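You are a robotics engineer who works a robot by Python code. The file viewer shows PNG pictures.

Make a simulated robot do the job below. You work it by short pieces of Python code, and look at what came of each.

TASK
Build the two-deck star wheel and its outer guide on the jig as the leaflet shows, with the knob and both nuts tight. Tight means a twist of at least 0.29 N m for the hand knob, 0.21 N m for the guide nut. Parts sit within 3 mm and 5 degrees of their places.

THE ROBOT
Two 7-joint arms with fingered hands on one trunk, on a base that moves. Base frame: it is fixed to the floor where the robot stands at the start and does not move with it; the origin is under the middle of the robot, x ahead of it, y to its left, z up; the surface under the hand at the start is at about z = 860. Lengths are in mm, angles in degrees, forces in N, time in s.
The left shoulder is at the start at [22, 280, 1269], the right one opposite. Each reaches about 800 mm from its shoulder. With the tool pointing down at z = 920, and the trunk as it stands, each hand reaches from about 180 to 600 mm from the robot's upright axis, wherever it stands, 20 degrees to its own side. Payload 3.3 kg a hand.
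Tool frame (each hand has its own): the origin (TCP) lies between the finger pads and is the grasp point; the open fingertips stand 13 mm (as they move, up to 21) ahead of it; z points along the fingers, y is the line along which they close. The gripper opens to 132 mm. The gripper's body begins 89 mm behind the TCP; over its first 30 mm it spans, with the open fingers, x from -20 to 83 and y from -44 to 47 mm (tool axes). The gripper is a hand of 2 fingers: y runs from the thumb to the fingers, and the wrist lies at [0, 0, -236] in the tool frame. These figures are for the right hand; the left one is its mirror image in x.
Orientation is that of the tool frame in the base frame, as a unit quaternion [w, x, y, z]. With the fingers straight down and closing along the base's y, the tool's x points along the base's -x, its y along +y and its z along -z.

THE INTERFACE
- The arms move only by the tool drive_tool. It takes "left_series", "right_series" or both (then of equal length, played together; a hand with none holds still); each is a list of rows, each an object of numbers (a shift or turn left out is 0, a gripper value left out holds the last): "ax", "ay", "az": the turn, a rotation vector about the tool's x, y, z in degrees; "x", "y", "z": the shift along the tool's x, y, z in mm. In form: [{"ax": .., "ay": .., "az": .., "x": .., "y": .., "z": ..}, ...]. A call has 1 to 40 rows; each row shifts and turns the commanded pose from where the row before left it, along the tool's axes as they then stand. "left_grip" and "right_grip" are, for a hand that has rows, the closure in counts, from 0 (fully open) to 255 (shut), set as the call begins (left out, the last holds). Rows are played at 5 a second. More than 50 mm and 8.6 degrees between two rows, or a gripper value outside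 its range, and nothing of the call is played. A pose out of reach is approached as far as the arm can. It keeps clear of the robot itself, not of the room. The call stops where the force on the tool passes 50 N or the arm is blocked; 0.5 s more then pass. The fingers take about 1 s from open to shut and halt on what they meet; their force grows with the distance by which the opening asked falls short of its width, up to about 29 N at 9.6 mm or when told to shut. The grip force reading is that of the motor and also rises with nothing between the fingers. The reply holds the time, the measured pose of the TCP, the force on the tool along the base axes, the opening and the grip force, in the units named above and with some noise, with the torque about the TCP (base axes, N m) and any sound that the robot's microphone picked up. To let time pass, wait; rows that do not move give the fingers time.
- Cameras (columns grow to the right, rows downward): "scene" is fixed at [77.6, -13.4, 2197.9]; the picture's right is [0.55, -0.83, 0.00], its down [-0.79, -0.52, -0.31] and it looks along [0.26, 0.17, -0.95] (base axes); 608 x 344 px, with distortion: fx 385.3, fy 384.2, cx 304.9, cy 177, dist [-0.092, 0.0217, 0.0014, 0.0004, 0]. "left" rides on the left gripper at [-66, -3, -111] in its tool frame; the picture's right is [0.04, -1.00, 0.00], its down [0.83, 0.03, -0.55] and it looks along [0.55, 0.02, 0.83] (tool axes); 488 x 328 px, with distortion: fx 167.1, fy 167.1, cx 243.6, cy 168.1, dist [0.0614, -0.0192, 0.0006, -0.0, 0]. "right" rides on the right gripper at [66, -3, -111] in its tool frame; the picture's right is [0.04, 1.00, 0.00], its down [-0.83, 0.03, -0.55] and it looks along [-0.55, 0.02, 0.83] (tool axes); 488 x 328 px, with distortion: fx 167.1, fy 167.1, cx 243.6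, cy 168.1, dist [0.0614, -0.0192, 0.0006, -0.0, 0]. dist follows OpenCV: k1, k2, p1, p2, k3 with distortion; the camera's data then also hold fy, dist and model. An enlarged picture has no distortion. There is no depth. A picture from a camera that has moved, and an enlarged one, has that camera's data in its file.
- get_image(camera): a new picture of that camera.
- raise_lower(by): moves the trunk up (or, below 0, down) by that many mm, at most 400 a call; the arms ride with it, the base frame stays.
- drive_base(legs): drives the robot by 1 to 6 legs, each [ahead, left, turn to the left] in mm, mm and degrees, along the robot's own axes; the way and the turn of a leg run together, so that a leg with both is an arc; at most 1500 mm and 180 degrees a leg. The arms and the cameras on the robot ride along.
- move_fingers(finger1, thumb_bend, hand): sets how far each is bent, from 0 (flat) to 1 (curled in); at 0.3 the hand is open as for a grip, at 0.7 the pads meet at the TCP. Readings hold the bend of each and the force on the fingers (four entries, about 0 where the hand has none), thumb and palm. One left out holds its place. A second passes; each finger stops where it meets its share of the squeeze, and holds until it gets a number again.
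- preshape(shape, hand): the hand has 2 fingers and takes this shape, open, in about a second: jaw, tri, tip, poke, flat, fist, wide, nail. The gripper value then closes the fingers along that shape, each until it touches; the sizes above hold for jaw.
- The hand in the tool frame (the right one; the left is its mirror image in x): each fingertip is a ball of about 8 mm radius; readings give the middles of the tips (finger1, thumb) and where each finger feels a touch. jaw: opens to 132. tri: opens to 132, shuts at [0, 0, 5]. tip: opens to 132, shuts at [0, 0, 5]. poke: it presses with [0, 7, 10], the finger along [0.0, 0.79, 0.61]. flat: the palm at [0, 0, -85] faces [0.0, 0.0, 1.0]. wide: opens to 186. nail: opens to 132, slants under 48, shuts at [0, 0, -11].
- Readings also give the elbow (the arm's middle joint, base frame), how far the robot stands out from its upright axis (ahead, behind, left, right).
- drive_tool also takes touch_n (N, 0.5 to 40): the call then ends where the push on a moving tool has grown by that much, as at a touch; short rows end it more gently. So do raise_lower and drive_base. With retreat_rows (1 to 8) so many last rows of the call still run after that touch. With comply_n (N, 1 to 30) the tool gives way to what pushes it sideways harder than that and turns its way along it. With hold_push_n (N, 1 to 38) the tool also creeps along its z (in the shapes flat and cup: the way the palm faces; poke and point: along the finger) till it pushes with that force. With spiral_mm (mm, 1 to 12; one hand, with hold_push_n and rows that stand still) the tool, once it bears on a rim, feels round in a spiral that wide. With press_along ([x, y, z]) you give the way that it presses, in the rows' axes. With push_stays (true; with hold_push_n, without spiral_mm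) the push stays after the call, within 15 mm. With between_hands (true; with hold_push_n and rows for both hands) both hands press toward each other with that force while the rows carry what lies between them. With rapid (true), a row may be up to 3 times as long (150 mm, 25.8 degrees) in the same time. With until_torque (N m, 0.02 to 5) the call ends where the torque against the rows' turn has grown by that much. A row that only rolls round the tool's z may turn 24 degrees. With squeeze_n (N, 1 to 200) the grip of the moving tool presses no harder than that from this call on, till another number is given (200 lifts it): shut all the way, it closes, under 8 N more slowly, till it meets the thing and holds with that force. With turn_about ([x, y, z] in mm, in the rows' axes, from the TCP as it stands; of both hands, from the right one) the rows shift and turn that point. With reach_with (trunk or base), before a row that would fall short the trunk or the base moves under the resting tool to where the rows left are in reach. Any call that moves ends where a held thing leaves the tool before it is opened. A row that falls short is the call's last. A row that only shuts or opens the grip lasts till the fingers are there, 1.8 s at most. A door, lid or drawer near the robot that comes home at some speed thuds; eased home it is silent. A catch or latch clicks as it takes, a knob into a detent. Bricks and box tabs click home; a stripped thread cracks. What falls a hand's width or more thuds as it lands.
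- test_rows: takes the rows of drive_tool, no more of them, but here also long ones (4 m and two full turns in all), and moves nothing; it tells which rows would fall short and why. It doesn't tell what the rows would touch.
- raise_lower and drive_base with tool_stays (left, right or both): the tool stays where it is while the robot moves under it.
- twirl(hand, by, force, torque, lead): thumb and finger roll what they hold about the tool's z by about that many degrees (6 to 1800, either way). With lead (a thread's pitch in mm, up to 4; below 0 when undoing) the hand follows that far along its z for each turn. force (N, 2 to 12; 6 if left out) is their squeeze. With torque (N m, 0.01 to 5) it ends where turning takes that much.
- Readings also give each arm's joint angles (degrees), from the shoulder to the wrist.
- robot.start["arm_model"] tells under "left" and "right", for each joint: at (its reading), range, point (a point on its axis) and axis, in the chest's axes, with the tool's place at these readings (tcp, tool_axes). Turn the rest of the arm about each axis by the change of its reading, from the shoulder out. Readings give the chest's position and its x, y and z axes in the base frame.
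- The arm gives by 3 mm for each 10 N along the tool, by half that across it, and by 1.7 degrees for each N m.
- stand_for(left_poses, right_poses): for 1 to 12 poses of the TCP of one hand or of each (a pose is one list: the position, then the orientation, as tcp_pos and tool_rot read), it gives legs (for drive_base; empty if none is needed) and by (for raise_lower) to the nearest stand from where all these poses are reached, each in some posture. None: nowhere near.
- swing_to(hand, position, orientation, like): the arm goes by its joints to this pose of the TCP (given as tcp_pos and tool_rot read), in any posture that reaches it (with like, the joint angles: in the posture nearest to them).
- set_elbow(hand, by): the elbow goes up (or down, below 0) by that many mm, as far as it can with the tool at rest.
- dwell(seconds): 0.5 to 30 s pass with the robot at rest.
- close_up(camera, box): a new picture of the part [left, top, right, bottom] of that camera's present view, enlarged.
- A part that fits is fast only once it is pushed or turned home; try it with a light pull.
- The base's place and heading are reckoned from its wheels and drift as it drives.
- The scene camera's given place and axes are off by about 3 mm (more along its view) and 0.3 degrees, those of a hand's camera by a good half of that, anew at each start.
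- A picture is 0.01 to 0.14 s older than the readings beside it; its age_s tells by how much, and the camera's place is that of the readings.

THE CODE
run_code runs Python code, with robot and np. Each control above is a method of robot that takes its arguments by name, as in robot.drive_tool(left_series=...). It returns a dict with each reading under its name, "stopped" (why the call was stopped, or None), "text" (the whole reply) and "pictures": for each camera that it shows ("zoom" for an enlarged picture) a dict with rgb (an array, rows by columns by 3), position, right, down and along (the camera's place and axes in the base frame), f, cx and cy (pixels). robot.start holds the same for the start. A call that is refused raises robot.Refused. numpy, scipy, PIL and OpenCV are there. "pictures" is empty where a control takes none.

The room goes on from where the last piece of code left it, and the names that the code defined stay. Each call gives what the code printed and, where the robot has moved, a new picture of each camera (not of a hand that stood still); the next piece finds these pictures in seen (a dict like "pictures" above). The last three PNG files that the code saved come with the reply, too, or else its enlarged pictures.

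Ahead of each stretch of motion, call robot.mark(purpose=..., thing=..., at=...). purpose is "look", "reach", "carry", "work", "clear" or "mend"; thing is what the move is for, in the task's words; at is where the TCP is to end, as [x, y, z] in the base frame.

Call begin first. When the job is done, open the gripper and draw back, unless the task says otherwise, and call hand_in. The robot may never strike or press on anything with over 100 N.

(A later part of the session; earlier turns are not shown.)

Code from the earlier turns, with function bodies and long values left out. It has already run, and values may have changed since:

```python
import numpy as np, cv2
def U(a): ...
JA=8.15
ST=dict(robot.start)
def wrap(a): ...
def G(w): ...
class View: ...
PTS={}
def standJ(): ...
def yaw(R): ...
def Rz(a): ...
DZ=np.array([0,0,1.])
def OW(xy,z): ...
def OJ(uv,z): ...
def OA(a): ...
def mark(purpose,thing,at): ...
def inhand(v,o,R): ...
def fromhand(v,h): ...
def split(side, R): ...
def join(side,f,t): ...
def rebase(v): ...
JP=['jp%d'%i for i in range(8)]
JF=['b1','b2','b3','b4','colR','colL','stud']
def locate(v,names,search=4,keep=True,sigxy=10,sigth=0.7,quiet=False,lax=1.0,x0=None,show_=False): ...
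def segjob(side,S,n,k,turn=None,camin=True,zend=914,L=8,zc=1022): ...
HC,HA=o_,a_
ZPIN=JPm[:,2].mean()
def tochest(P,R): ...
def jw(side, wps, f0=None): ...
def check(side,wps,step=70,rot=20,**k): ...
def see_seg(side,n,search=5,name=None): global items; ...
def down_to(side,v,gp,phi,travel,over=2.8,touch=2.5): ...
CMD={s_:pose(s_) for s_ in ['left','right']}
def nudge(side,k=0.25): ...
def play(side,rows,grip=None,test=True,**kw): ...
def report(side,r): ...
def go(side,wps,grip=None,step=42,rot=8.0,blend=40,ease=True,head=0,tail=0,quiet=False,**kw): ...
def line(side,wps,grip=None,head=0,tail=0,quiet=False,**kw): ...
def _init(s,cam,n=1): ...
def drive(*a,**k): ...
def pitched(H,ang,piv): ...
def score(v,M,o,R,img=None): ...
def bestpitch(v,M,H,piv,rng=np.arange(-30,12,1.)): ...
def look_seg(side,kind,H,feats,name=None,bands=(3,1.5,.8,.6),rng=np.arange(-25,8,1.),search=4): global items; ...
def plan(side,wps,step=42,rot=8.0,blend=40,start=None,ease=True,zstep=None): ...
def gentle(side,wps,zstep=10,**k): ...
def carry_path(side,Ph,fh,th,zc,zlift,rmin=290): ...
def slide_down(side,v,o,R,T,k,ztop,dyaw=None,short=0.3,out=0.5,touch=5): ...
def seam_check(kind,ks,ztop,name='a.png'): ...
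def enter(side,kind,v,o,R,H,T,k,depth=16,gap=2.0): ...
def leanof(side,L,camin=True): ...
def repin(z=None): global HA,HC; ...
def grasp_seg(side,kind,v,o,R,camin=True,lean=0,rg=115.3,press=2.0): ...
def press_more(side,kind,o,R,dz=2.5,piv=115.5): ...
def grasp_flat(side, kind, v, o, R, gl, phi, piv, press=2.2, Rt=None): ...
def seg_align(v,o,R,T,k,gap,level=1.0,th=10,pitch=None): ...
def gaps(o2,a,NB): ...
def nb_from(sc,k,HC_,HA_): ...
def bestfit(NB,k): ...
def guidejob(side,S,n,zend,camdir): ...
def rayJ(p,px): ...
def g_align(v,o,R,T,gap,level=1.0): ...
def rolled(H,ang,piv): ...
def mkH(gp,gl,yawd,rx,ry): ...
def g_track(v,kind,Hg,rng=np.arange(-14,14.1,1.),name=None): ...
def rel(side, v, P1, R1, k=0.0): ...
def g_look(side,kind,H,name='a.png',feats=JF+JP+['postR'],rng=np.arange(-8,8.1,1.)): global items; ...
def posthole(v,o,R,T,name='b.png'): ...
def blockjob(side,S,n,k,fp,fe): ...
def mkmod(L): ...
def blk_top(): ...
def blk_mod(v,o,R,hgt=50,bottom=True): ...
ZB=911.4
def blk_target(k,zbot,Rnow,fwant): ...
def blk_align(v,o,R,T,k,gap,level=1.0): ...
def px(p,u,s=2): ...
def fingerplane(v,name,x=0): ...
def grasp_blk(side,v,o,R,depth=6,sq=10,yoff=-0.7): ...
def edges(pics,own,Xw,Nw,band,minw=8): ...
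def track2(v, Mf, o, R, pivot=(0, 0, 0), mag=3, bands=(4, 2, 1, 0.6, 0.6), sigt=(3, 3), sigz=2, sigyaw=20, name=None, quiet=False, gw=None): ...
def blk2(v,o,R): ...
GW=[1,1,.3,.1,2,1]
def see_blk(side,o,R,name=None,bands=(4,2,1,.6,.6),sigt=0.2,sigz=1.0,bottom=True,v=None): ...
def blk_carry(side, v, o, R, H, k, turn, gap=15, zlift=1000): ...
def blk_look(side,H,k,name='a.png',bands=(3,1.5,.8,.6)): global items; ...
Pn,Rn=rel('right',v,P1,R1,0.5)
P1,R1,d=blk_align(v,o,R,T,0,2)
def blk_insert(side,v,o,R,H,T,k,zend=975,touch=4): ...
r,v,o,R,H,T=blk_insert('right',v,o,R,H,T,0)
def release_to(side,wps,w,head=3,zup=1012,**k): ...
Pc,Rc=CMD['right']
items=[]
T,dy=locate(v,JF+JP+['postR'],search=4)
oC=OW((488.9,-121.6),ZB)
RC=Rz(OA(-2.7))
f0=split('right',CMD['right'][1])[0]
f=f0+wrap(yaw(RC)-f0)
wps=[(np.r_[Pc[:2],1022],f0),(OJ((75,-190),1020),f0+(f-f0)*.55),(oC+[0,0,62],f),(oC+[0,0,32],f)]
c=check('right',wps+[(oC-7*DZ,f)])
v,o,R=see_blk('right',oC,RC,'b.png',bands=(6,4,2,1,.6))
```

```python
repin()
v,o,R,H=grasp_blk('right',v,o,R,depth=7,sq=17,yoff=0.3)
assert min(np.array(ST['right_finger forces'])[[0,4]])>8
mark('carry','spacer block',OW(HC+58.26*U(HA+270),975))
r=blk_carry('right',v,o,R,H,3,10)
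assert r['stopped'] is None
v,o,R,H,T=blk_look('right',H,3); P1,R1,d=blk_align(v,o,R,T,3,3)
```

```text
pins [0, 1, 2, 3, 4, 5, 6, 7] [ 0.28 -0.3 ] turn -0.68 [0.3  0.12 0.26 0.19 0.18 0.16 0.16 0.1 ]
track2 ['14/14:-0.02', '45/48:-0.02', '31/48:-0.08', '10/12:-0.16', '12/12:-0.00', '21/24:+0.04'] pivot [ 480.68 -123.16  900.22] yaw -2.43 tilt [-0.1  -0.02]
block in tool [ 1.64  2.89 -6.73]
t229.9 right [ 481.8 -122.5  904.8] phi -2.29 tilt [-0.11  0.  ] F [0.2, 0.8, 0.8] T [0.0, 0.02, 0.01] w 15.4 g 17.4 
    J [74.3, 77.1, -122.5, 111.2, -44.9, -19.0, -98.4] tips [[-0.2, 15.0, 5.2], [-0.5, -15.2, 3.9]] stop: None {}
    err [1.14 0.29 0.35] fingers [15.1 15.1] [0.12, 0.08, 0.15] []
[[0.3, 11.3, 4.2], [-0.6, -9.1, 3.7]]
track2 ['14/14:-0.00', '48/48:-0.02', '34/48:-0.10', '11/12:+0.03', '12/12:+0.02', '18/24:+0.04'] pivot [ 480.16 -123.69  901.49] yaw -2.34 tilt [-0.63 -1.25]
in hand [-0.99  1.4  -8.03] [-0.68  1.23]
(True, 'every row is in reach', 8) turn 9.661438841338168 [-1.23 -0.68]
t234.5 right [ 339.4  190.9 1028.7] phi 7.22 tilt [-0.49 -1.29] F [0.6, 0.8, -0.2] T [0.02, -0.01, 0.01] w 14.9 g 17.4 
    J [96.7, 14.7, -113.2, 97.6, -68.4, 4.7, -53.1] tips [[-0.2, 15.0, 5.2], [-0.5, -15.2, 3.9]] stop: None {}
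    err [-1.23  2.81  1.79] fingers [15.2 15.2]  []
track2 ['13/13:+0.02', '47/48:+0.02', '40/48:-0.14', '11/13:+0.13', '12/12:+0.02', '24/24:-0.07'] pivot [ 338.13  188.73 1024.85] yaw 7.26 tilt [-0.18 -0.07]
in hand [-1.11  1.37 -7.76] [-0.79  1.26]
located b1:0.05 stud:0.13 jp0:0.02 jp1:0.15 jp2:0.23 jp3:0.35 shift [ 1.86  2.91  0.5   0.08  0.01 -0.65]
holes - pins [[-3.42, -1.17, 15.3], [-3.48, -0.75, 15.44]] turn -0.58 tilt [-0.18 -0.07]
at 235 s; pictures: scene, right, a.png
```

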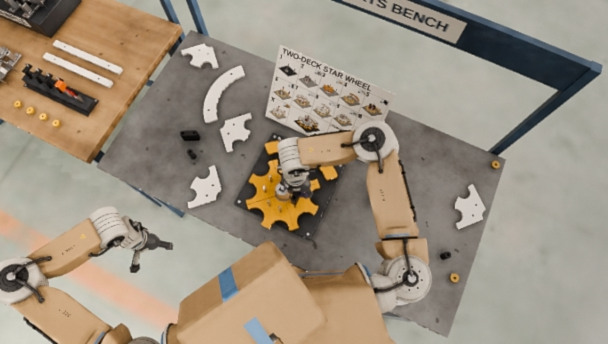

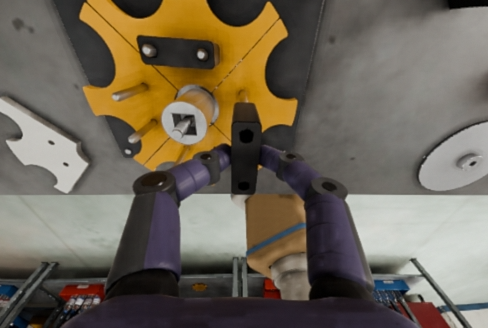

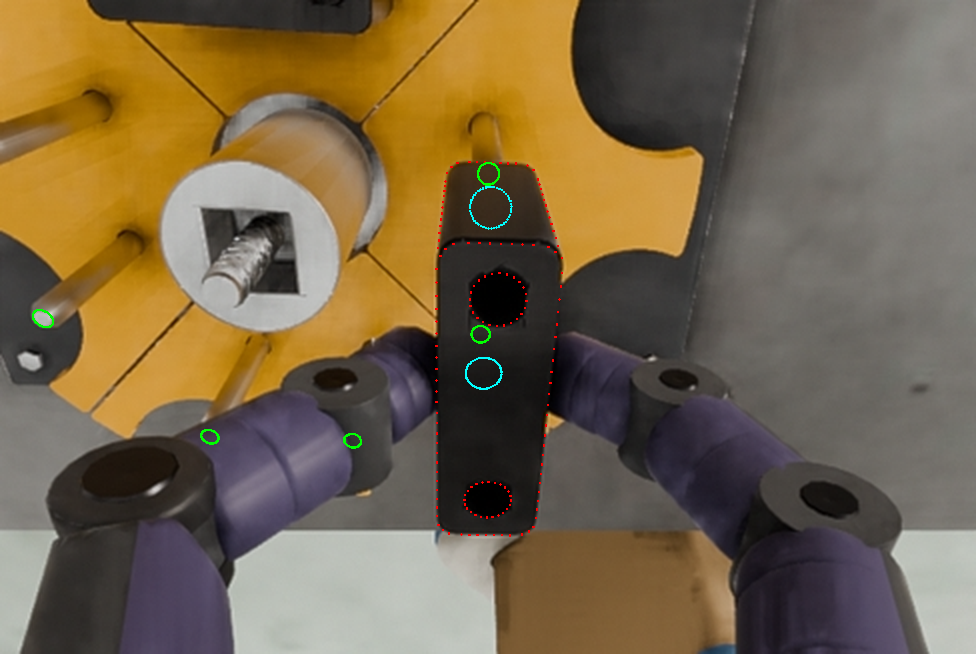

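```python
def blk_near(side,v,o,R,H,T,k,kk=1.15):
    P1,R1,d=blk_align(v,o,R,T,k,3); Pn,Rn=rel(side,v,P1,R1,kk)
    r=line(side,[(Pn+4*DZ,Rn,1),(Pn,Rn,1)],tail=1)
    v,o,R,H,T=blk_look(side,H,k); P1,R1,d=blk_align(v,o,R,T,k,2); return v,o,R,H,T,d
v,o,R,H,T,d=blk_near('right',v,o,R,H,T,3)
if np.abs(d[:,:2]).max()<1.8: r,v,o,R,H,T=blk_insert('right',v,o,R,H,T,3,zend=969)
```

```text
holes - pins [[-3.42, -1.17, 15.3], [-3.48, -0.75, 15.44]] turn -0.58 tilt [-0.18 -0.07]
t235.2 right [ 342.9  190.4 1014.8] phi 6.87 tilt [-0.6  -1.41] F [0.2, -0.8, -0.1] T [0.01, 0.02, 0.0] w 14.9 g 17.2 
    J [95.1, 14.5, -114.2, 95.5, -67.4, 3.8, -54.3] tips [[-0.2, 15.0, 5.2], [-0.5, -15.2, 3.9]] stop: None {}
    err [ 0.41 -0.72 -0.92] fingers [15.2 15.1]  []
track2 ['13/13:+0.03', '47/48:-0.02', '40/48:-0.16', '10/13:+0.21', '12/12:+0.02', '24/24:-0.06'] pivot [ 341.94  189.05 1011.48] yaw 6.88 tilt [-0.19  0.1 ]
in hand [-1.17  1.36 -7.7 ] [-0.9   1.22]
located b1:0.03 stud:0.14 jp0:0.03 jp1:0.17 jp2:0.30 jp3:0.32 shift [ 1.92  2.31  0.19  0.07  0.03 -0.54]
holes - pins [[0.33, -0.21, 2.24], [0.31, -0.15, 2.39]] turn -0.08 tilt [-0.19  0.1 ]
holes - pins [[0.33, -0.21, 2.24], [0.31, -0.15, 2.39]] turn -0.08 tilt [-0.19  0.1 ]
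down 45.20366419698655
t238.0 right [342.9 190.8 969.7] phi 6.76 tilt [-0.73 -1.19] F [-0.5, 0.1, -1.4] T [-0.01, -0.01, -0.03] w 14.8 g 16.8 
    J [89.2, 13.2, -116.9, 90.4, -63.3, 0.1, -57.6] tips [[-0.2, 15.0, 5.2], [-0.5, -15.2, 3.9]] stop: None {}
    err [0.3  0.2  0.31] fingers [15.7 15.6]  []
track2 ['13/13:+0.02', '48/48:-0.02', '40/48:-0.06', '1/13:+0.43', '12/12:+0.02', '24/24:-0.14'] pivot [341.15 189.22 966.3 ] yaw 6.80 tilt [-0.28 -0.2 ]
in hand [-1.46  1.34 -7.56] [-1.18  1.24]
located b1:0.15 jp0:0.11 jp1:0.06 jp3:0.14 jp5:0.09 shift [ 1.74  2.24  0.22 -0.01 -0.03 -0.65]
holes - pins [[-0.24, 0.28, -43.0], [-0.26, 0.37, -42.79]] turn -0.12 tilt [-0.28 -0.2 ]
at 238 s; pictures: scene, right, a.png
```

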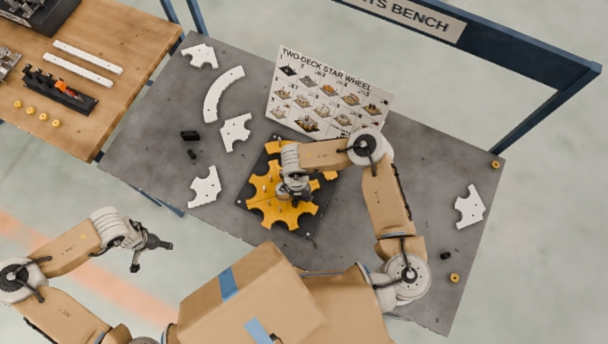

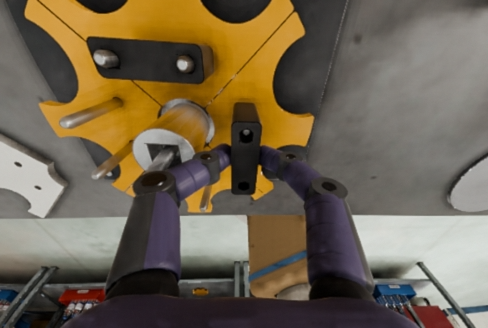

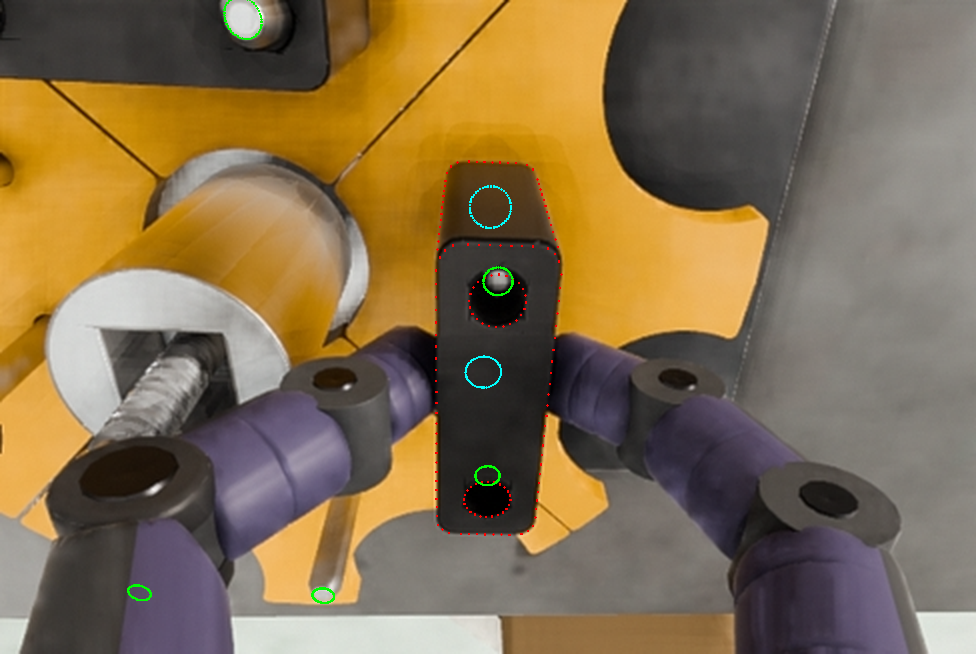

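```python
rebase(v); print(standJ())
cA=OW((515.3,-25.0),892.4); aA=OA(51.5)
Pc,Rc=CMD['right']; f0,t0=split('right',Rc)
def tipat(Pb,f,L): return Pb-5*join('right',f,(0,L))[:,2]
def tryA(f,L1,L2,f2=None,shift=(0,0)):
    f2=f if f2 is None else f2; sg=np.sign(L2-L1); c=np.r_[U(f),0]; b=cA+6*sg*c; R1=join('right',f,(0,L1)); P1=tipat(b,f,L1); b2=b+[*shift,0]
    wps=[(np.r_[Pc[:2],1020],f0),(P1-75*R1[:,2]+50*DZ,f0+(f-f0)*.9,(0,L1*.8)),(P1-50*R1[:,2],f,(0,L1)),(P1,f,(0,L1)),(P1+20*DZ,f,(0,L1)),(tipat(b2+20*DZ,f2,L2),f2,(0,L2)),(tipat(b2,f2,L2),f2,(0,L2)),(tipat(b2+7*DZ,f2,0),f2,(0,0))]
    return check('right',wps,step=80,rot=18)
fA=f0+wrap(aA+180-f0); print(f0,fA,fA+180)
for f in(fA,fA+180):
    for L1,L2 in[(-45,45),(45,-45),(-35,55),(55,-35),(-55,35),(35,-55)]: print(round(f),L1,L2,tryA(f,L1,L2))
```

```text
[-379.15 -205.81   43.77]
6.797082814292478 -128.2218154808159 51.778184519184094
-128 -45 45 (False, 'right hand would fall short: row 14, 15 (row 14: joint 3 at its end (1 is at the shoulder); short by 1.0 mm and 5.0 degrees; another posture of the arm reaches the last pose; with reach_with the robot', 17)
-128 45 -45 (False, 'right hand would fall short: row 7, 8, 9, 10 (row 7: joint 3, 5 at its end (1 is at the shoulder); short by 5.0 mm and 3.0 degrees; another posture of the arm reaches the last pose; with reach_with th', 17)
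-128 -35 55 (False, 'right hand would fall short: row 13, 14, 15 (row 13: joint 3 at its end (1 is at the shoulder); short by 1.0 mm and 6.0 degrees; another posture of the arm reaches the last pose; with reach_with the r', 17)
-128 55 -35 (False, 'right hand would fall short: row 7, 8, 9, 10, 11 (row 7: joint 3, 5 at its end (1 is at the shoulder); short by 24.0 mm and 12.0 degrees; another posture of the arm reaches the last pose; with reach_w', 17)
-128 -55 35 (True, 'every row is in reach', 17)
-128 35 -55 (False, 'right hand would fall short: row 8, 9 (row 8: joint 3, 5 at its end (1 is at the shoulder); short by 22.0 mm and 8.0 degrees; another posture of the arm reaches the last pose; with reach_with the robo', 17)
52 -45 45 (False, 'right hand would fall short: row 4, 5, 6, 10, 11 (row 4: joint 3 at its end (1 is at the shoulder); short by 60.0 mm and 13.0 degrees; another posture of the arm reaches the last pose; with reach_with', 13)
52 45 -45 (False, 'right hand would fall short: row 4, 5, 6, 10, 11 (row 4: joint 4, 7 at its end (1 is at the shoulder); short by 26.0 mm and 5.0 degrees; another posture of the arm reaches the last pose; with reach_wi', 13)
52 -35 55 (False, 'right hand would fall short: row 5, 10, 11, 12 (row 5: joint 3 at its end (1 is at the shoulder); short by 75.0 mm and 8.0 degrees; another posture of the arm reaches the last pose; with reach_with th', 14)
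52 55 -35 (False, 'right hand would fall short: row 4, 5, 6, 7, 8, 9, 10, 11, 12, 13 (row 4: joint 3, 4, 5 at its end (1 is at the shoulder); short by 68.0 mm and 14.0 degrees; another posture of the arm reaches the las', 13)
52 -55 35 (False, 'right hand would fall short: row 3, 4, 5, 6, 7 (row 3: joint 3 at its end (1 is at the shoulder); short by 10.0 mm and 2.0 degrees; another posture of the arm reaches the last pose; with reach_with th', 13)
52 35 -55 (False, 'right hand would fall short: row 5, 10, 11, 12 (row 5: joint 7 at its end (1 is at the shoulder); short by 40.0 mm and 6.0 degrees; another posture of the arm reaches the last pose; with reach_with th', 14)
at 238 s; pictures: scene
```

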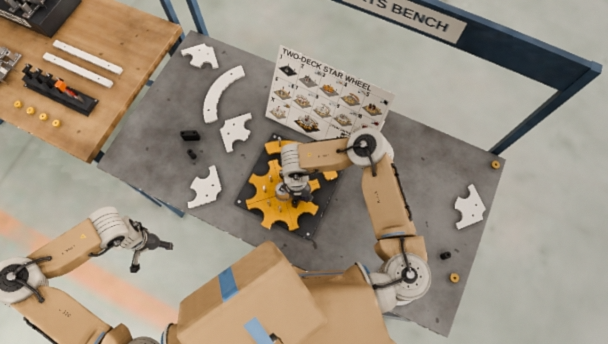

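```python
for L1,L2 in[(-45,45),(-40,50)]:
  for df in(0,25,46):
    for sj in[(0,0),(-30,-30),(-60,-40),(-30,-80)]:
        c=tryA(fA,L1,L2,fA+df,Rz(OA(JA))[:2,:2]@sj); print(L1,L2,df,sj,c[0],'' if c[0] else c[1][28:110])
```

```text
-45 45 0 (0, 0) False  row 14, 15 (row 14: joint 3 at its end (1 is at the shoulder); short by 1.0 mm an
-45 45 0 (-30, -30) True 
-45 45 0 (-60, -40) True 
-45 45 0 (-30, -80) True 
-45 45 25 (0, 0) True 
-45 45 25 (-30, -30) True 
-45 45 25 (-60, -40) True 
-45 45 25 (-30, -80) True 
-45 45 46 (0, 0) True 
-45 45 46 (-30, -30) True 
-45 45 46 (-60, -40) True 
-45 45 46 (-30, -80) True 
-40 50 0 (0, 0) False  row 14, 15 (row 14: joint 3 at its end (1 is at the shoulder); short by 4.0 mm an
-40 50 0 (-30, -30) False  row 14, 15 (row 14: joint 3 at its end (1 is at the shoulder); short by 5.0 mm an
-40 50 0 (-60, -40) False  row 14 (row 14: joint 3 at its end (1 is at the shoulder); short by 2.0 mm and 3.
-40 50 0 (-30, -80) False  row 14 (row 14: joint 3 at its end (1 is at the shoulder); short by 6.0 mm and 5.
-40 50 25 (0, 0) False  row 14, 15 (row 14: joint 3 at its end (1 is at the shoulder); short by 2.0 mm an
-40 50 25 (-30, -30) False  row 14 (row 14: joint 3, 5 at its end (1 is at the shoulder); short by 2.0 mm and
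-40 50 25 (-60, -40) True 
-40 50 25 (-30, -80) True 
-40 50 46 (0, 0) False  row 15 (row 15: joint 3, 5 at its end (1 is at the shoulder); short by 3.0 mm and
-40 50 46 (-30, -30) True 
-40 50 46 (-60, -40) True 
-40 50 46 (-30, -80) True
at 238 s; pictures: scene
```

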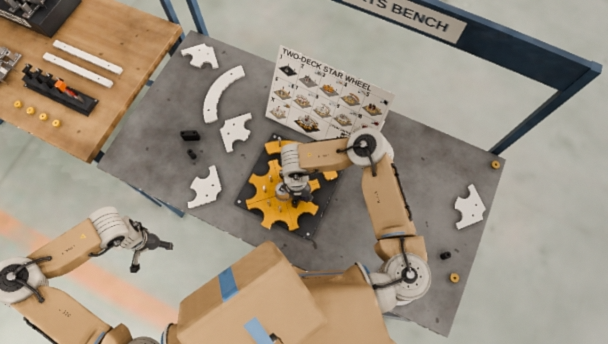

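```python
Pc,Rc=CMD['right']; mark('clear','spacer block',np.r_[Pc[:2],1000])
r=line('right',[(Pc+8*DZ,Rc,1),(Pc+28*DZ,Rc,1)],grip=G(26),head=3)
def blk_seated(side,k,name='a.png'):
    global items
    v=View(side); items=[]; T,dy=locate(v,JF+JP+['postR'],search=4); c=T(np.r_[HC+58.26*U(HA+90*k),961.2])
    v,o,R=see_blk(side,c,Rz(HA+dy+90+90*k),name,sigt=.5,sigz=5,v=v); print('off its seat',o-c)
blk_seated('right',3)
cA=OW((515.3,-25.0),892.4); aA=OA(51.5); f0=split('right',CMD['right'][1])[0]; fA=f0+wrap(aA+180-f0); L1=-43; L2=47
c=np.r_[U(fA),0]; b=cA+6*c; R1=join('right',fA,(0,L1)); P1=tipat(b,fA,L1)
wps=[(np.r_[Pc[:2],1022],f0),(OJ((55,-200),1020),f0+(fA-f0)*.55,(0,-12)),(P1-70*R1[:,2]+25*DZ,f0+(fA-f0)*.95,(0,L1*.9)),(P1-52*R1[:,2],fA,(0,L1))]
ck=check('right',wps+[(P1,fA,(0,L1))]); print(ck); assert ck[0]
mark('mend','spacer block',P1)
r=go('right',wps,grip=G(40))
oA=cA+25*c; RA=np.stack([-DZ,np.cross(c,-DZ),c],1)
v=View('right'); o,R=track2(v,blk2,oA,RA,pivot=(0,0,-25),sigt=(3,.3),sigyaw=.3,sigz=3,bands=(6,4,2,1,.6,.6),name='b.png',gw=GW); print(v.R.T@(o+R@[0,0,-19]-v.P),v.R.T@R)
```

```text
t240.1 right [343.3 188.9 995.3] phi 6.87 tilt [-0.74 -1.08] F [-0.2, -0.1, 0.5] T [-0.01, -0.02, -0.05] w 24.7 g 0.0 
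    J [92.4, 14.7, -114.9, 94.3, -65.8, 1.6, -55.6] tips [[-0.3, 21.2, 5.1], [0.3, -20.8, 4.9]] stop: None {}
    err [ 0.94 -1.65 -2.31] fingers [0. 0.]  []
located b1:0.14 stud:0.16 jp0:0.01 jp1:0.15 jp2:0.18 jp3:0.28 jp5:0.09 jp6:0.07 jp7:0.04 shift [ 0.48 -0.04 -0.04 -0.04  0.03  0.11]
track2 ['13/13:-0.01', '48/48:+0.00', '21/48:-0.06', '10/13:+0.15', '12/12:+0.02', '20/24:-0.05'] pivot [342.   189.5  949.93] yaw 6.50 tilt [-0.49 -0.13]
off its seat [-0.18  0.53 -0.23]
(True, 'every row is in reach', 9)
t244.8 right [480.2 -62.4 935.6] phi -128.25 tilt [23.93 30.6 ] F [-1.1, 0.2, -0.1] T [-0.01, -0.03, 0.0] w 39.2 g 0.0 
    J [39.3, 76.7, -131.3, 120.2, 55.3, -33.2, -25.9] tips [[0.5, 28.0, 4.8], [-0.3, -27.7, 5.0]] stop: None {}
    err [ 1.75 -1.23  1.51] fingers [0.1 0. ]  []
track2 ['13/13:+0.06', '48/48:-0.02', '29/48:-0.01', '0/13:+0.45', '12/12:-0.00', '18/24:-0.14'] pivot [506.14 -25.49 892.17] yaw -52.57 tilt [-34.91 -45.43]
[ 0.77  2.25 58.07] [[ 0.68 -0.02  0.73]
 [-0.02 -1.   -0.01]
 [ 0.73 -0.01 -0.68]]
at 245 s; pictures: scene, right, a.png, b.png
```

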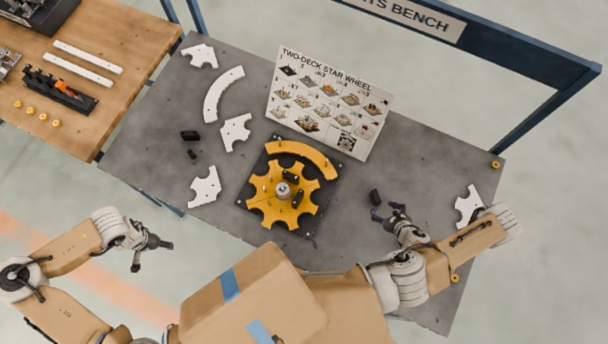

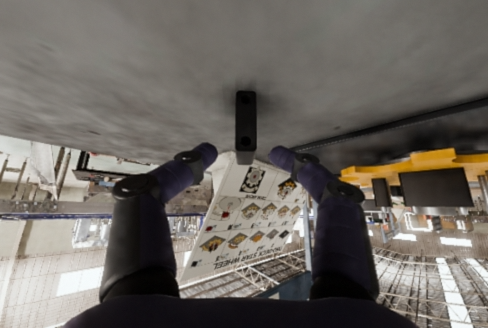

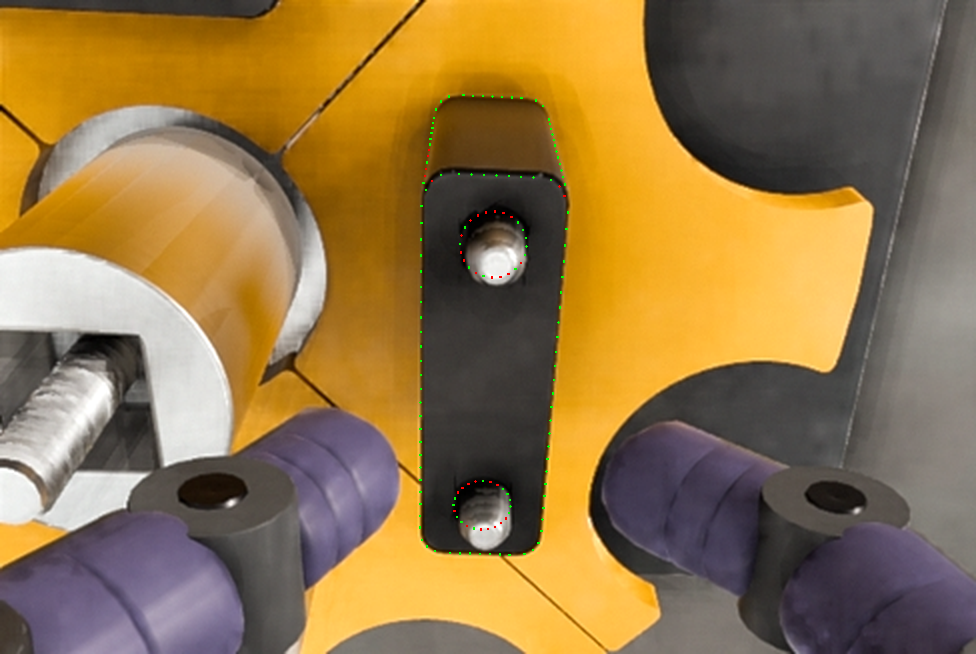

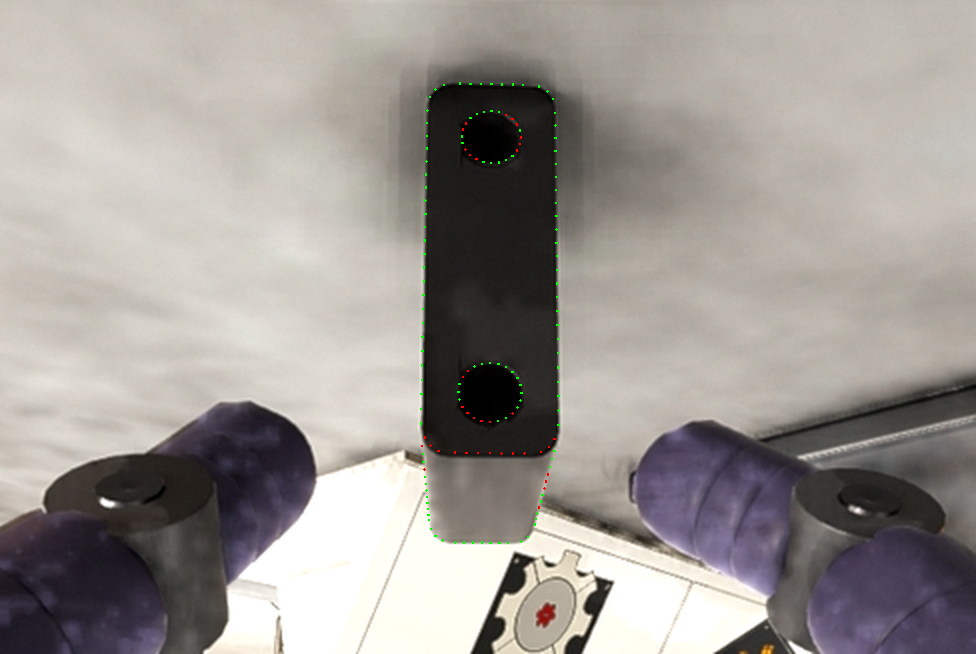

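```python
print(ST['right_elbow'])
fA2=fA+wrap(np.degrees(np.arctan2(R[1,2],R[0,2]))-fA); R1=join('right',fA2,(0,L1)); b=o+R@[0,0,-19]; P1=b-5*R1[:,2]; print(fA,fA2,P1)
Pn,Rn=rel('right',v,P1,R1,1.0)
r=line('right',[(Pn-32*Rn[:,2],Rn,1),(Pn-10*Rn[:,2],Rn,1),(Pn,Rn,1)])
v=View('right'); o,R=track2(v,blk2,o,R,pivot=(0,0,-25),sigt=(3,.3),sigyaw=.3,sigz=3,bands=(4,2,1,.6,.6),name='a.png',gw=GW); d=v.R.T@(o+R@[0,0,-19]-v.P); print(d,ST['right_elbow'])
r=play('right',[dict(x=float(d[0]*.7),y=float((d[1]-.3)*.8),z=float((d[2]-5)*.7))]+[dict(x=0.)]*5,grip=255,squeeze_n=17); report('right',r)
v=View('right'); o,R=track2(v,blk2,o,R,pivot=(0,0,-25),sigt=(3,1),sigyaw=1,sigz=3,bands=(4,2,1,.6,.6),name='b.png',gw=GW); H=inhand(v,o,R); print(H[0]+H[1]@[0,0,-19],R)
```

```text
[469.6, -302.5, 1313.1]
-128.2218154808159 -127.53889156099186 [500.4  -32.96 895.86]
t246.6 right [497.7 -30.6 897. ] phi -127.77 tilt [24.05 30.89] F [-0.6, -0.7, -0.8] T [-0.02, -0.01, -0.01] w 39.2 g 0.0 
    J [35.1, 70.6, -120.3, 109.8, 45.8, -34.0, -18.0] tips [[0.5, 28.0, 4.8], [-0.3, -27.7, 5.0]] stop: None {}
    err [-2.7   2.36  1.14] fingers [0.1 0. ]  []
track2 ['15/15:+0.02', '48/48:-0.02', '28/48:-0.01', '1/11:+0.40', '6/7:+0.01', '13/24:-0.13'] pivot [505.28 -26.71 892.16] yaw -39.77 tilt [-34.92 -45.42]
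[ 1.6  -2.86  4.75] [469.4, -281.9, 1280.4]
t248.1 right [501.6 -33.8 895.8] phi -127.77 tilt [24.05 30.89] F [0.0, 0.6, 0.4] T [0.02, -0.03, 0.0] w 15.7 g 17.2 
    J [35.0, 70.9, -120.4, 109.3, 45.5, -33.2, -17.4] tips [[0.2, 15.1, 5.1], [-0.7, -14.8, 3.7]] stop: None {}
    err [ 1.51  0.24 -0.07] fingers [15.4 15.4] [0.14, -0.01, 0.43] []
track2 ['18/19:-0.02', '41/48:+0.14', '26/48:-0.13', '0/7:+0.39', '0/0:+9.00', '24/24:-0.02'] pivot [506.41 -24.5  890.72] yaw -109.78 tilt [-34.44 -45.54]
[-0.02  1.41  6.23] [[-0.03  0.8  -0.6 ]
 [-0.08 -0.6  -0.79]
 [-1.    0.03  0.08]]
at 248 s; pictures: scene, right, a.png, b.png
```

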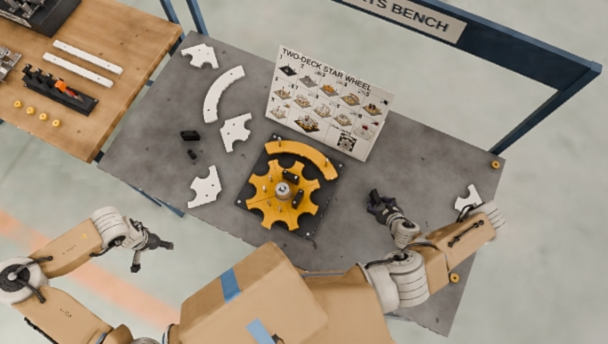

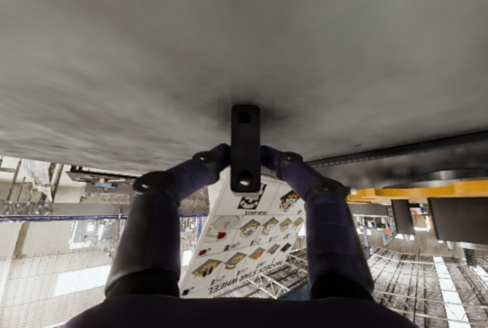

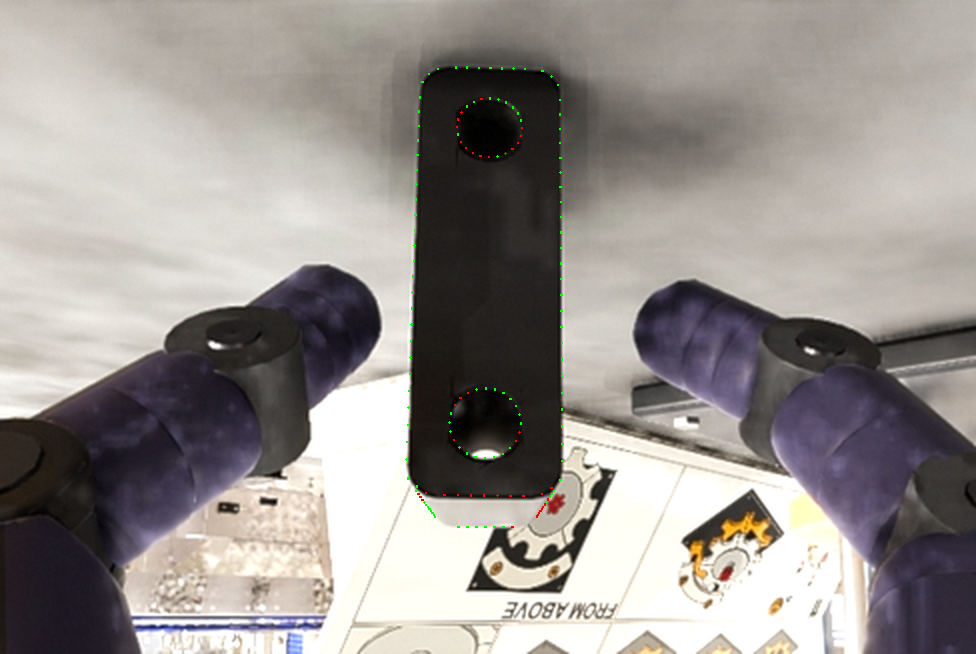

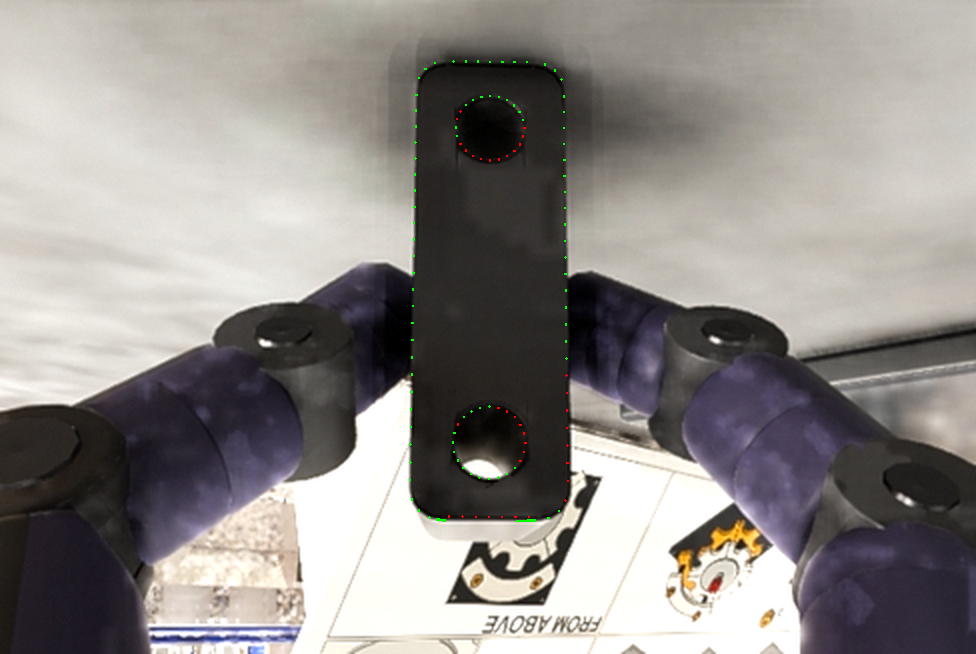

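```python
Pc,Rc=CMD['right']; f1,t1=split('right',Rc); b1=Pc+5*Rc[:,2]; b2=b1+np.r_[Rz(OA(JA))[:2,:2]@(-30,-50),0]; f2=f1+32
wps=[(Pc+22*DZ,f1,t1),(tipat((b1+b2)/2+28*DZ,f1+16,2),f1+16,(0,2)),(tipat(b2+22*DZ,f2,42),f2,(0,42)),(tipat(b2+9*DZ,f2,47),f2,(0,47))]
ck=check('right',wps+[(tipat(b2-2*DZ,f2,47),f2,(0,47)),(tipat(b2+7*DZ,f2,0),f2,(0,0))],rot=12); print(ck); assert ck[0]
mark('mend','spacer block',tipat(b2,f2,47))
r=gentle('right',wps,zstep=12,step=30,rot=7.5,blend=8)
c=np.r_[U(fA2),0]; Rk=np.stack([-DZ,np.cross(c,-DZ),c],1); Hr=v.R.T@Rk; H=(np.array([0,.7,5.3])-Hr@[0,0,-19],Hr)
v=View('right'); o,R=track2(v,blk2,*fromhand(v,H),pivot=(0,0,-19),sigt=(3,3),sigz=1.5,bands=(4,2,1,.6,.6),name='a.png',gw=GW); H=inhand(v,o,R); print(H[0]+H[1]@[0,0,-19],'bottom',(o+R@[0,0,-50])[2]-861.4)
```

```text
(True, 'every row is in reach', 13)
t252.6 right [481.6 -80.8 905.3] phi -95.71 tilt [ -4.08 -41.82] F [0.0, -1.2, -0.7] T [0.01, -0.02, -0.02] w 15.7 g 17.2 
    J [68.8, 12.2, -142.7, 45.1, -82.0, 27.1, 0.9] tips [[0.2, 15.1, 5.1], [-0.7, -14.8, 3.7]] stop: None {}
    err [0.49 0.36 0.76] fingers [15.1 15.2]  []
track2 ['16/16:+0.00', '48/48:+0.02', '30/48:-0.20', '7/10:+0.06', '7/7:+0.01', '17/24:-0.06'] pivot [479.4  -85.02 902.73] yaw -94.51 tilt [0.19 0.69]
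[0.4  1.33 4.47] bottom 10.336991227795579
at 253 s; pictures: scene, right, a.png
```

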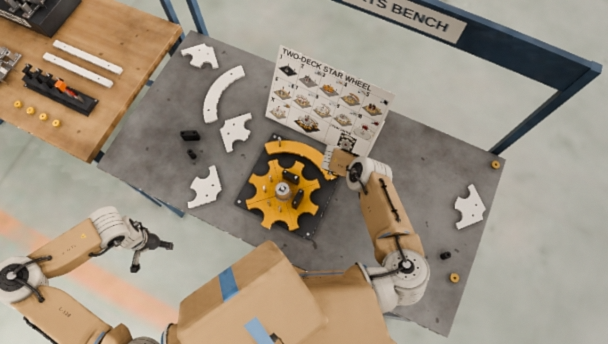

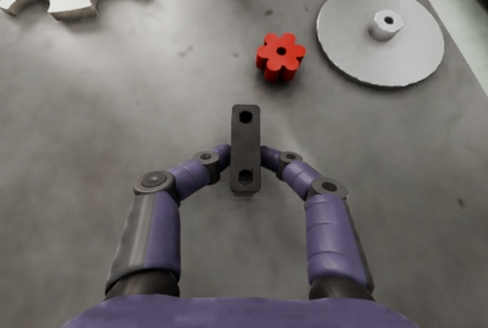

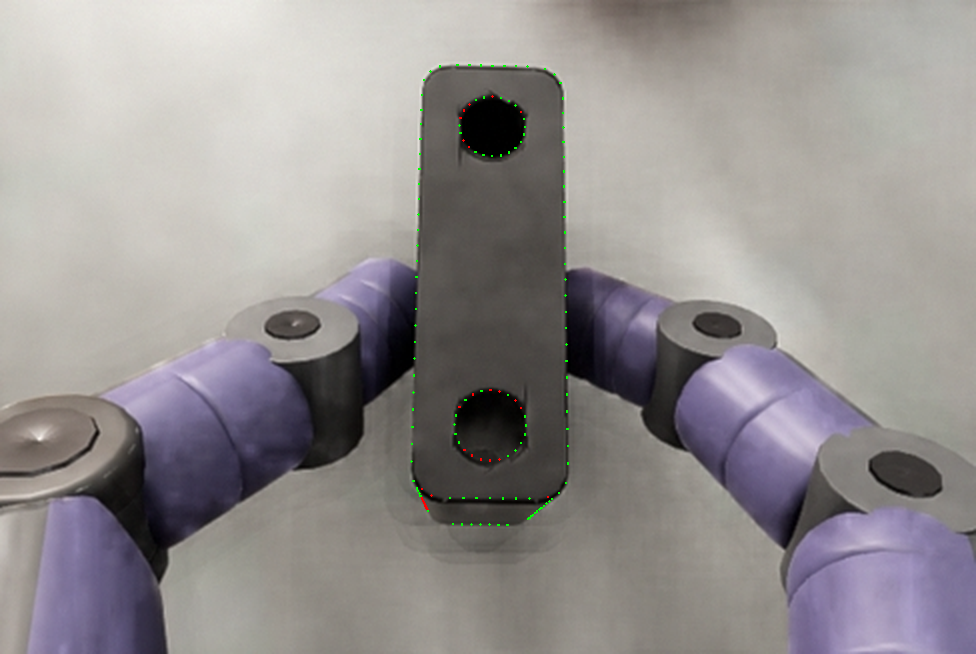

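```python
Pc,Rc=CMD['right']
r=line('right',[(Pc-7*DZ,Rc,2),(Pc-13*DZ,Rc,3)],touch_n=2.2)
v=View('right'); o,R=track2(v,blk2,*fromhand(v,H),pivot=(0,0,-19),sigt=(3,3),sigz=1.5,bands=(2,1,.6,.6),gw=GW); print('bottom',(o+R@[0,0,-50])[2]-861.4)
assert (o+R@[0,0,-50])[2]-861.4<1.5
f=split('right',CMD['right'][1])[0]; f+=((yaw(R)-f+90)%180)-90; o=np.r_[o[:2],ZB]; R=Rz(yaw(R))
r=go('right',[(o-7*DZ,f)],grip=G(36),head=3,rot=8)
v,o,R=see_blk('right',o,R,'a.png'); d=v.R.T@(o-v.P); print('block in tool',d)
```

```text
t253.9 right [479.3 -82.1 891.9] phi -95.88 tilt [ -4.22 -41.86] F [0.1, -0.7, -0.5] T [-0.01, -0.02, -0.04] w 15.7 g 17.3 
    J [65.4, 9.4, -146.3, 38.5, -80.4, 30.8, -1.1] tips [[0.2, 15.1, 5.1], [-0.7, -14.8, 3.7]] stop: None {}
    err [-1.78 -0.6  -0.35] fingers [15.5 15.7]  []
track2 ['15/15:+0.01', '46/48:+0.01', '34/48:-0.23', '7/11:+0.12', '7/8:+0.00', '22/24:-0.00'] pivot [478.14 -86.6  892.29] yaw -94.56 tilt [-0.38 -0.32]
bottom -0.11246701275058513
t257.7 right [477.7 -87.5 905. ] phi -94.46 tilt [0.25 0.07] F [1.0, -0.6, 0.2] T [0.0, 0.04, 0.01] w 36.2 g 0.0 
    J [74.9, 71.0, -120.5, 110.6, -48.0, -19.5, 0.2] tips [[-0.3, 26.5, 4.9], [0.2, -26.5, 5.1]] stop: None {}
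    err [-0.32 -0.8   0.6 ] fingers [0. 0.]  []
track2 ['13/13:-0.02', '48/48:+0.02', '39/48:+0.02', '8/13:-0.14', '11/11:+0.02', '11/24:-0.26'] pivot [478.17 -87.76 900.6 ] yaw -94.27 tilt [-0.13  0.14]
block in tool [ 0.27 -0.6  -6.42]
at 258 s; pictures: scene, right, a.png
```

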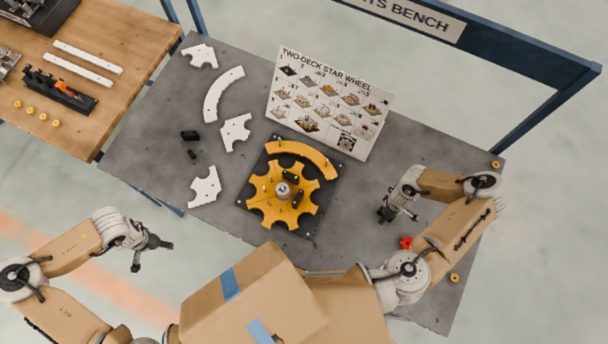

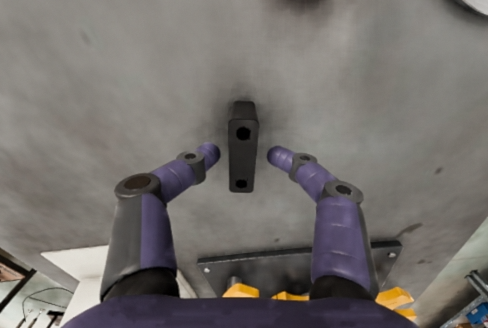

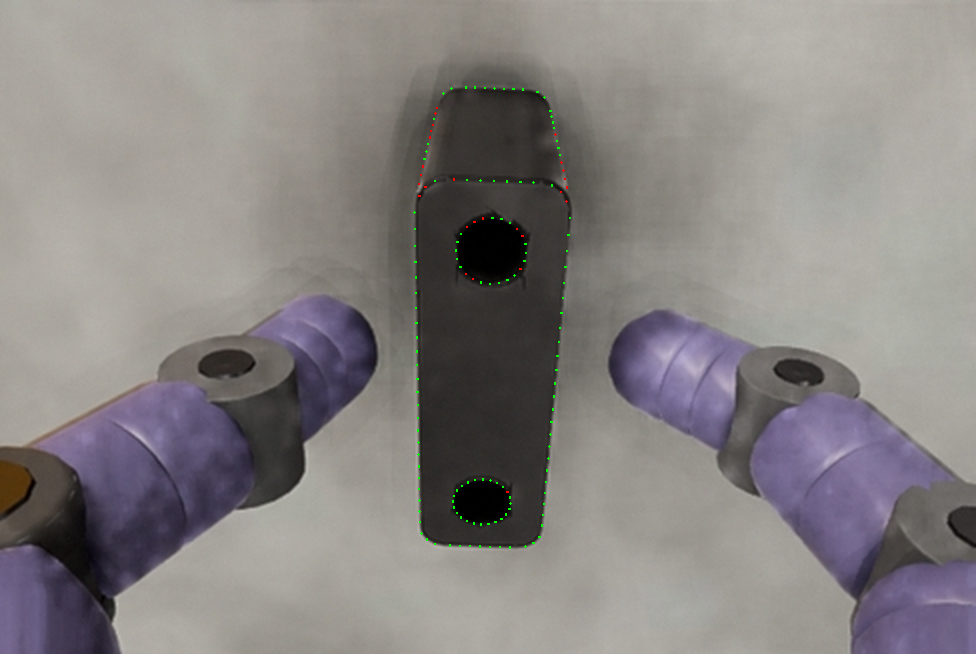

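```python
mark('carry','spacer block',OW(HC+58.26*U(HA+180),970))
r=play('right',[dict(y=float((d[1]-.4)*.8))]+[dict(x=0.)]*4,grip=255,squeeze_n=17); report('right',r)
v,o,R=see_blk('right',o,R,sigt=1); H=inhand(v,o,R); print('in hand',H[0])
assert min(np.array(ST['right_finger forces'])[[0,4]])>8
repin(); r=blk_carry('right',v,o,R,H,2,12)
assert r['stopped'] is None
v,o,R,H,T=blk_look('right',H,2); P1,R1,d=blk_align(v,o,R,T,2,3)
```

```text
t259.5 right [478.4 -86.  904.2] phi -94.46 tilt [0.25 0.07] F [-0.7, 0.3, -0.6] T [0.03, -0.01, -0.01] w 16.2 g 17.6 
    J [75.0, 70.9, -120.5, 110.4, -48.1, -19.3, 0.1] tips [[-1.1, 15.2, 5.5], [0.3, -14.8, 4.0]] stop: None {}
    err [-0.09  1.29 -0.79] fingers [14.7 14.7] [0.06, -0.18, -0.02] []
track2 ['13/13:-0.03', '48/48:+0.02', '39/48:-0.07', '8/13:+0.09', '11/11:+0.02', '19/24:-0.06'] pivot [477.78 -87.18 899.65] yaw -94.27 tilt [-0.58  0.14]
in hand [ 0.83  1.03 -6.62]
pins [0, 1, 2, 3, 4, 5, 6, 7] [0.01 0.04] turn 0.03 [0.08 0.17 0.29 0.05 0.2  0.15 0.14 0.27]
(True, 'every row is in reach', 8) turn 10.97429339529836 [-0.36 -0.2 ]
t264.4 right [ 279.3  240.5 1028.2] phi -83.35 tilt [-0.49  0.13] F [0.1, -0.6, -0.5] T [0.04, 0.0, 0.0] w 16.1 g 16.9 
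    J [94.4, 1.4, -110.4, 86.7, -69.5, 5.4, 40.9] tips [[-1.1, 15.2, 5.5], [0.3, -14.8, 4.0]] stop: None {}
    err [ 1.42 -0.57 -0.15] fingers [14.5 14.4]  []
track2 ['13/13:+0.02', '48/48:-0.02', '34/48:-0.14', '9/13:+0.09', '11/11:+0.02', '24/24:-0.10'] pivot [ 277.85  239.78 1023.89] yaw -83.20 tilt [ 0.17 -0.07]
in hand [ 0.54  1.03 -6.44] [-0.11  0.29]
located b1:0.17 stud:0.12 jp0:0.04 jp1:0.11 jp6:0.19 jp7:0.03 shift [-0.16 -0.28 -0.36 -0.05 -0.02  0.11]
holes - pins [[0.88, 0.05, 15.32], [0.86, 0.06, 15.22]] turn 0.02 tilt [ 0.17 -0.07]
at 264 s; pictures: scene, right, a.png
```

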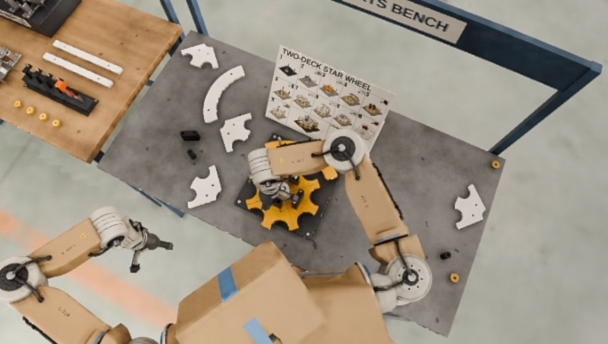

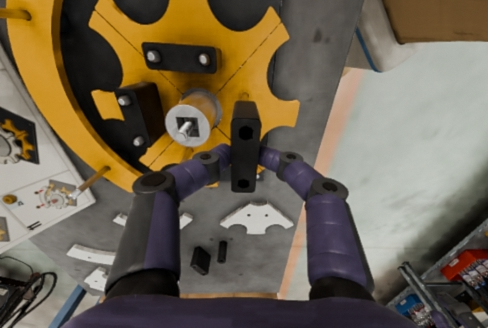

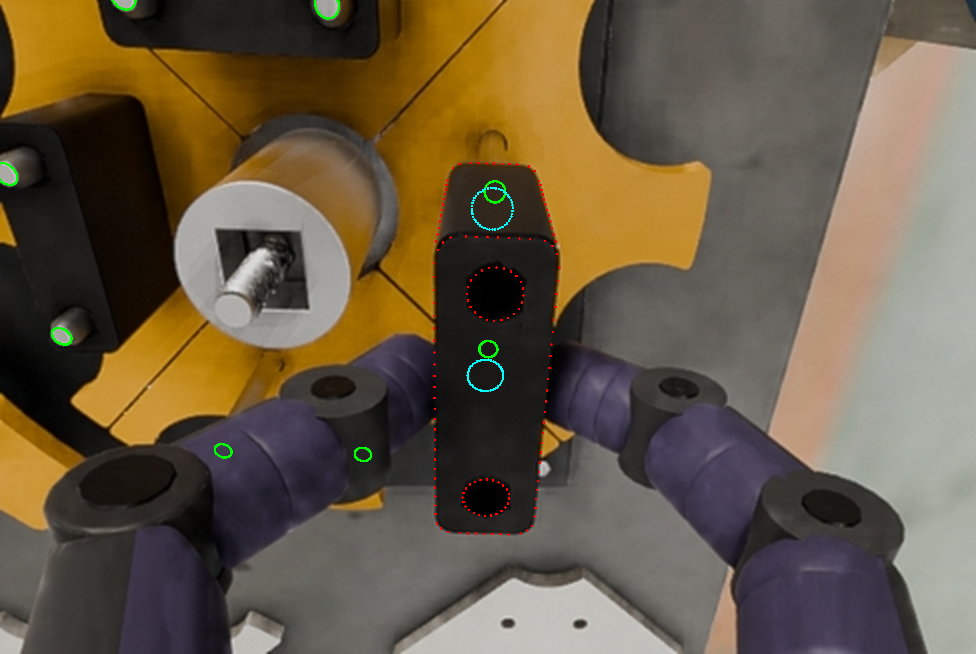

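```python
v,o,R,H,T,d=blk_near('right',v,o,R,H,T,2,kk=1.0)
if np.abs(d[:,:2]).max()<1.8: r,v,o,R,H,T=blk_insert('right',v,o,R,H,T,2,zend=969)
```

```text
holes - pins [[0.88, 0.05, 15.32], [0.86, 0.06, 15.22]] turn 0.02 tilt [ 0.17 -0.07]
t265.1 right [ 276.6  240.8 1017.6] phi -83.35 tilt [-0.57  0.05] F [-0.3, 0.4, -1.0] T [0.0, 0.0, 0.01] w 16.1 g 16.6 
    J [93.0, 0.8, -111.1, 85.5, -68.7, 4.6, 40.4] tips [[-1.1, 15.2, 5.5], [0.3, -14.8, 4.0]] stop: None {}
    err [-1.19  0.36  1.42] fingers [14.5 14.5]  []
track2 ['13/13:+0.02', '46/48:-0.02', '34/48:-0.12', '9/13:+0.27', '11/11:+0.02', '24/24:-0.07'] pivot [ 275.6   240.   1013.55] yaw -83.25 tilt [0.2  0.22]
in hand [ 0.41  1.04 -6.4 ] [-0.3  0.3]
located b1:0.14 stud:0.11 jp0:0.05 jp1:0.06 jp6:0.15 jp7:0.02 shift [-0.97 -0.17  0.2  -0.02  0.03  0.03]
holes - pins [[-0.54, -0.07, 4.3], [-0.53, -0.06, 4.43]] turn -0.01 tilt [0.2  0.22]
holes - pins [[-0.54, -0.07, 4.3], [-0.53, -0.06, 4.43]] turn -0.01 tilt [0.2  0.22]
down 46.63773057044443
t268.0 right [278.3 241.1 969.6] phi -83.51 tilt [-0.02  0.32] F [0.7, 0.3, -0.1] T [0.02, 0.03, -0.03] w 16.4 g 16.8 
    J [86.7, -0.9, -114.9, 79.8, -64.6, 0.5, 37.1] tips [[-1.1, 15.2, 5.5], [0.3, -14.8, 4.0]] stop: None {}
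    err [1.14 0.65 0.8 ] fingers [14.7 14.7]  []
track2 ['13/13:+0.02', '47/48:+0.02', '35/48:-0.08', '0/13:+0.47', '11/11:+0.02', '23/24:-0.06'] pivot [277.6  240.82 964.72] yaw -83.27 tilt [-0.28  0.22]
in hand [ 0.14  1.06 -6.21] [-0.57  0.25]
located jp1:0.06 jp3:0.05 jp5:0.09 jp6:0.09 jp7:0.02 shift [ 0.3   0.67  0.96 -0.02  0.04 -0.15]
holes - pins [[0.44, -0.13, -45.3], [0.56, -0.1, -45.13]] turn -0.17 tilt [-0.28  0.22]
at 268 s; pictures: scene, right, a.png
```

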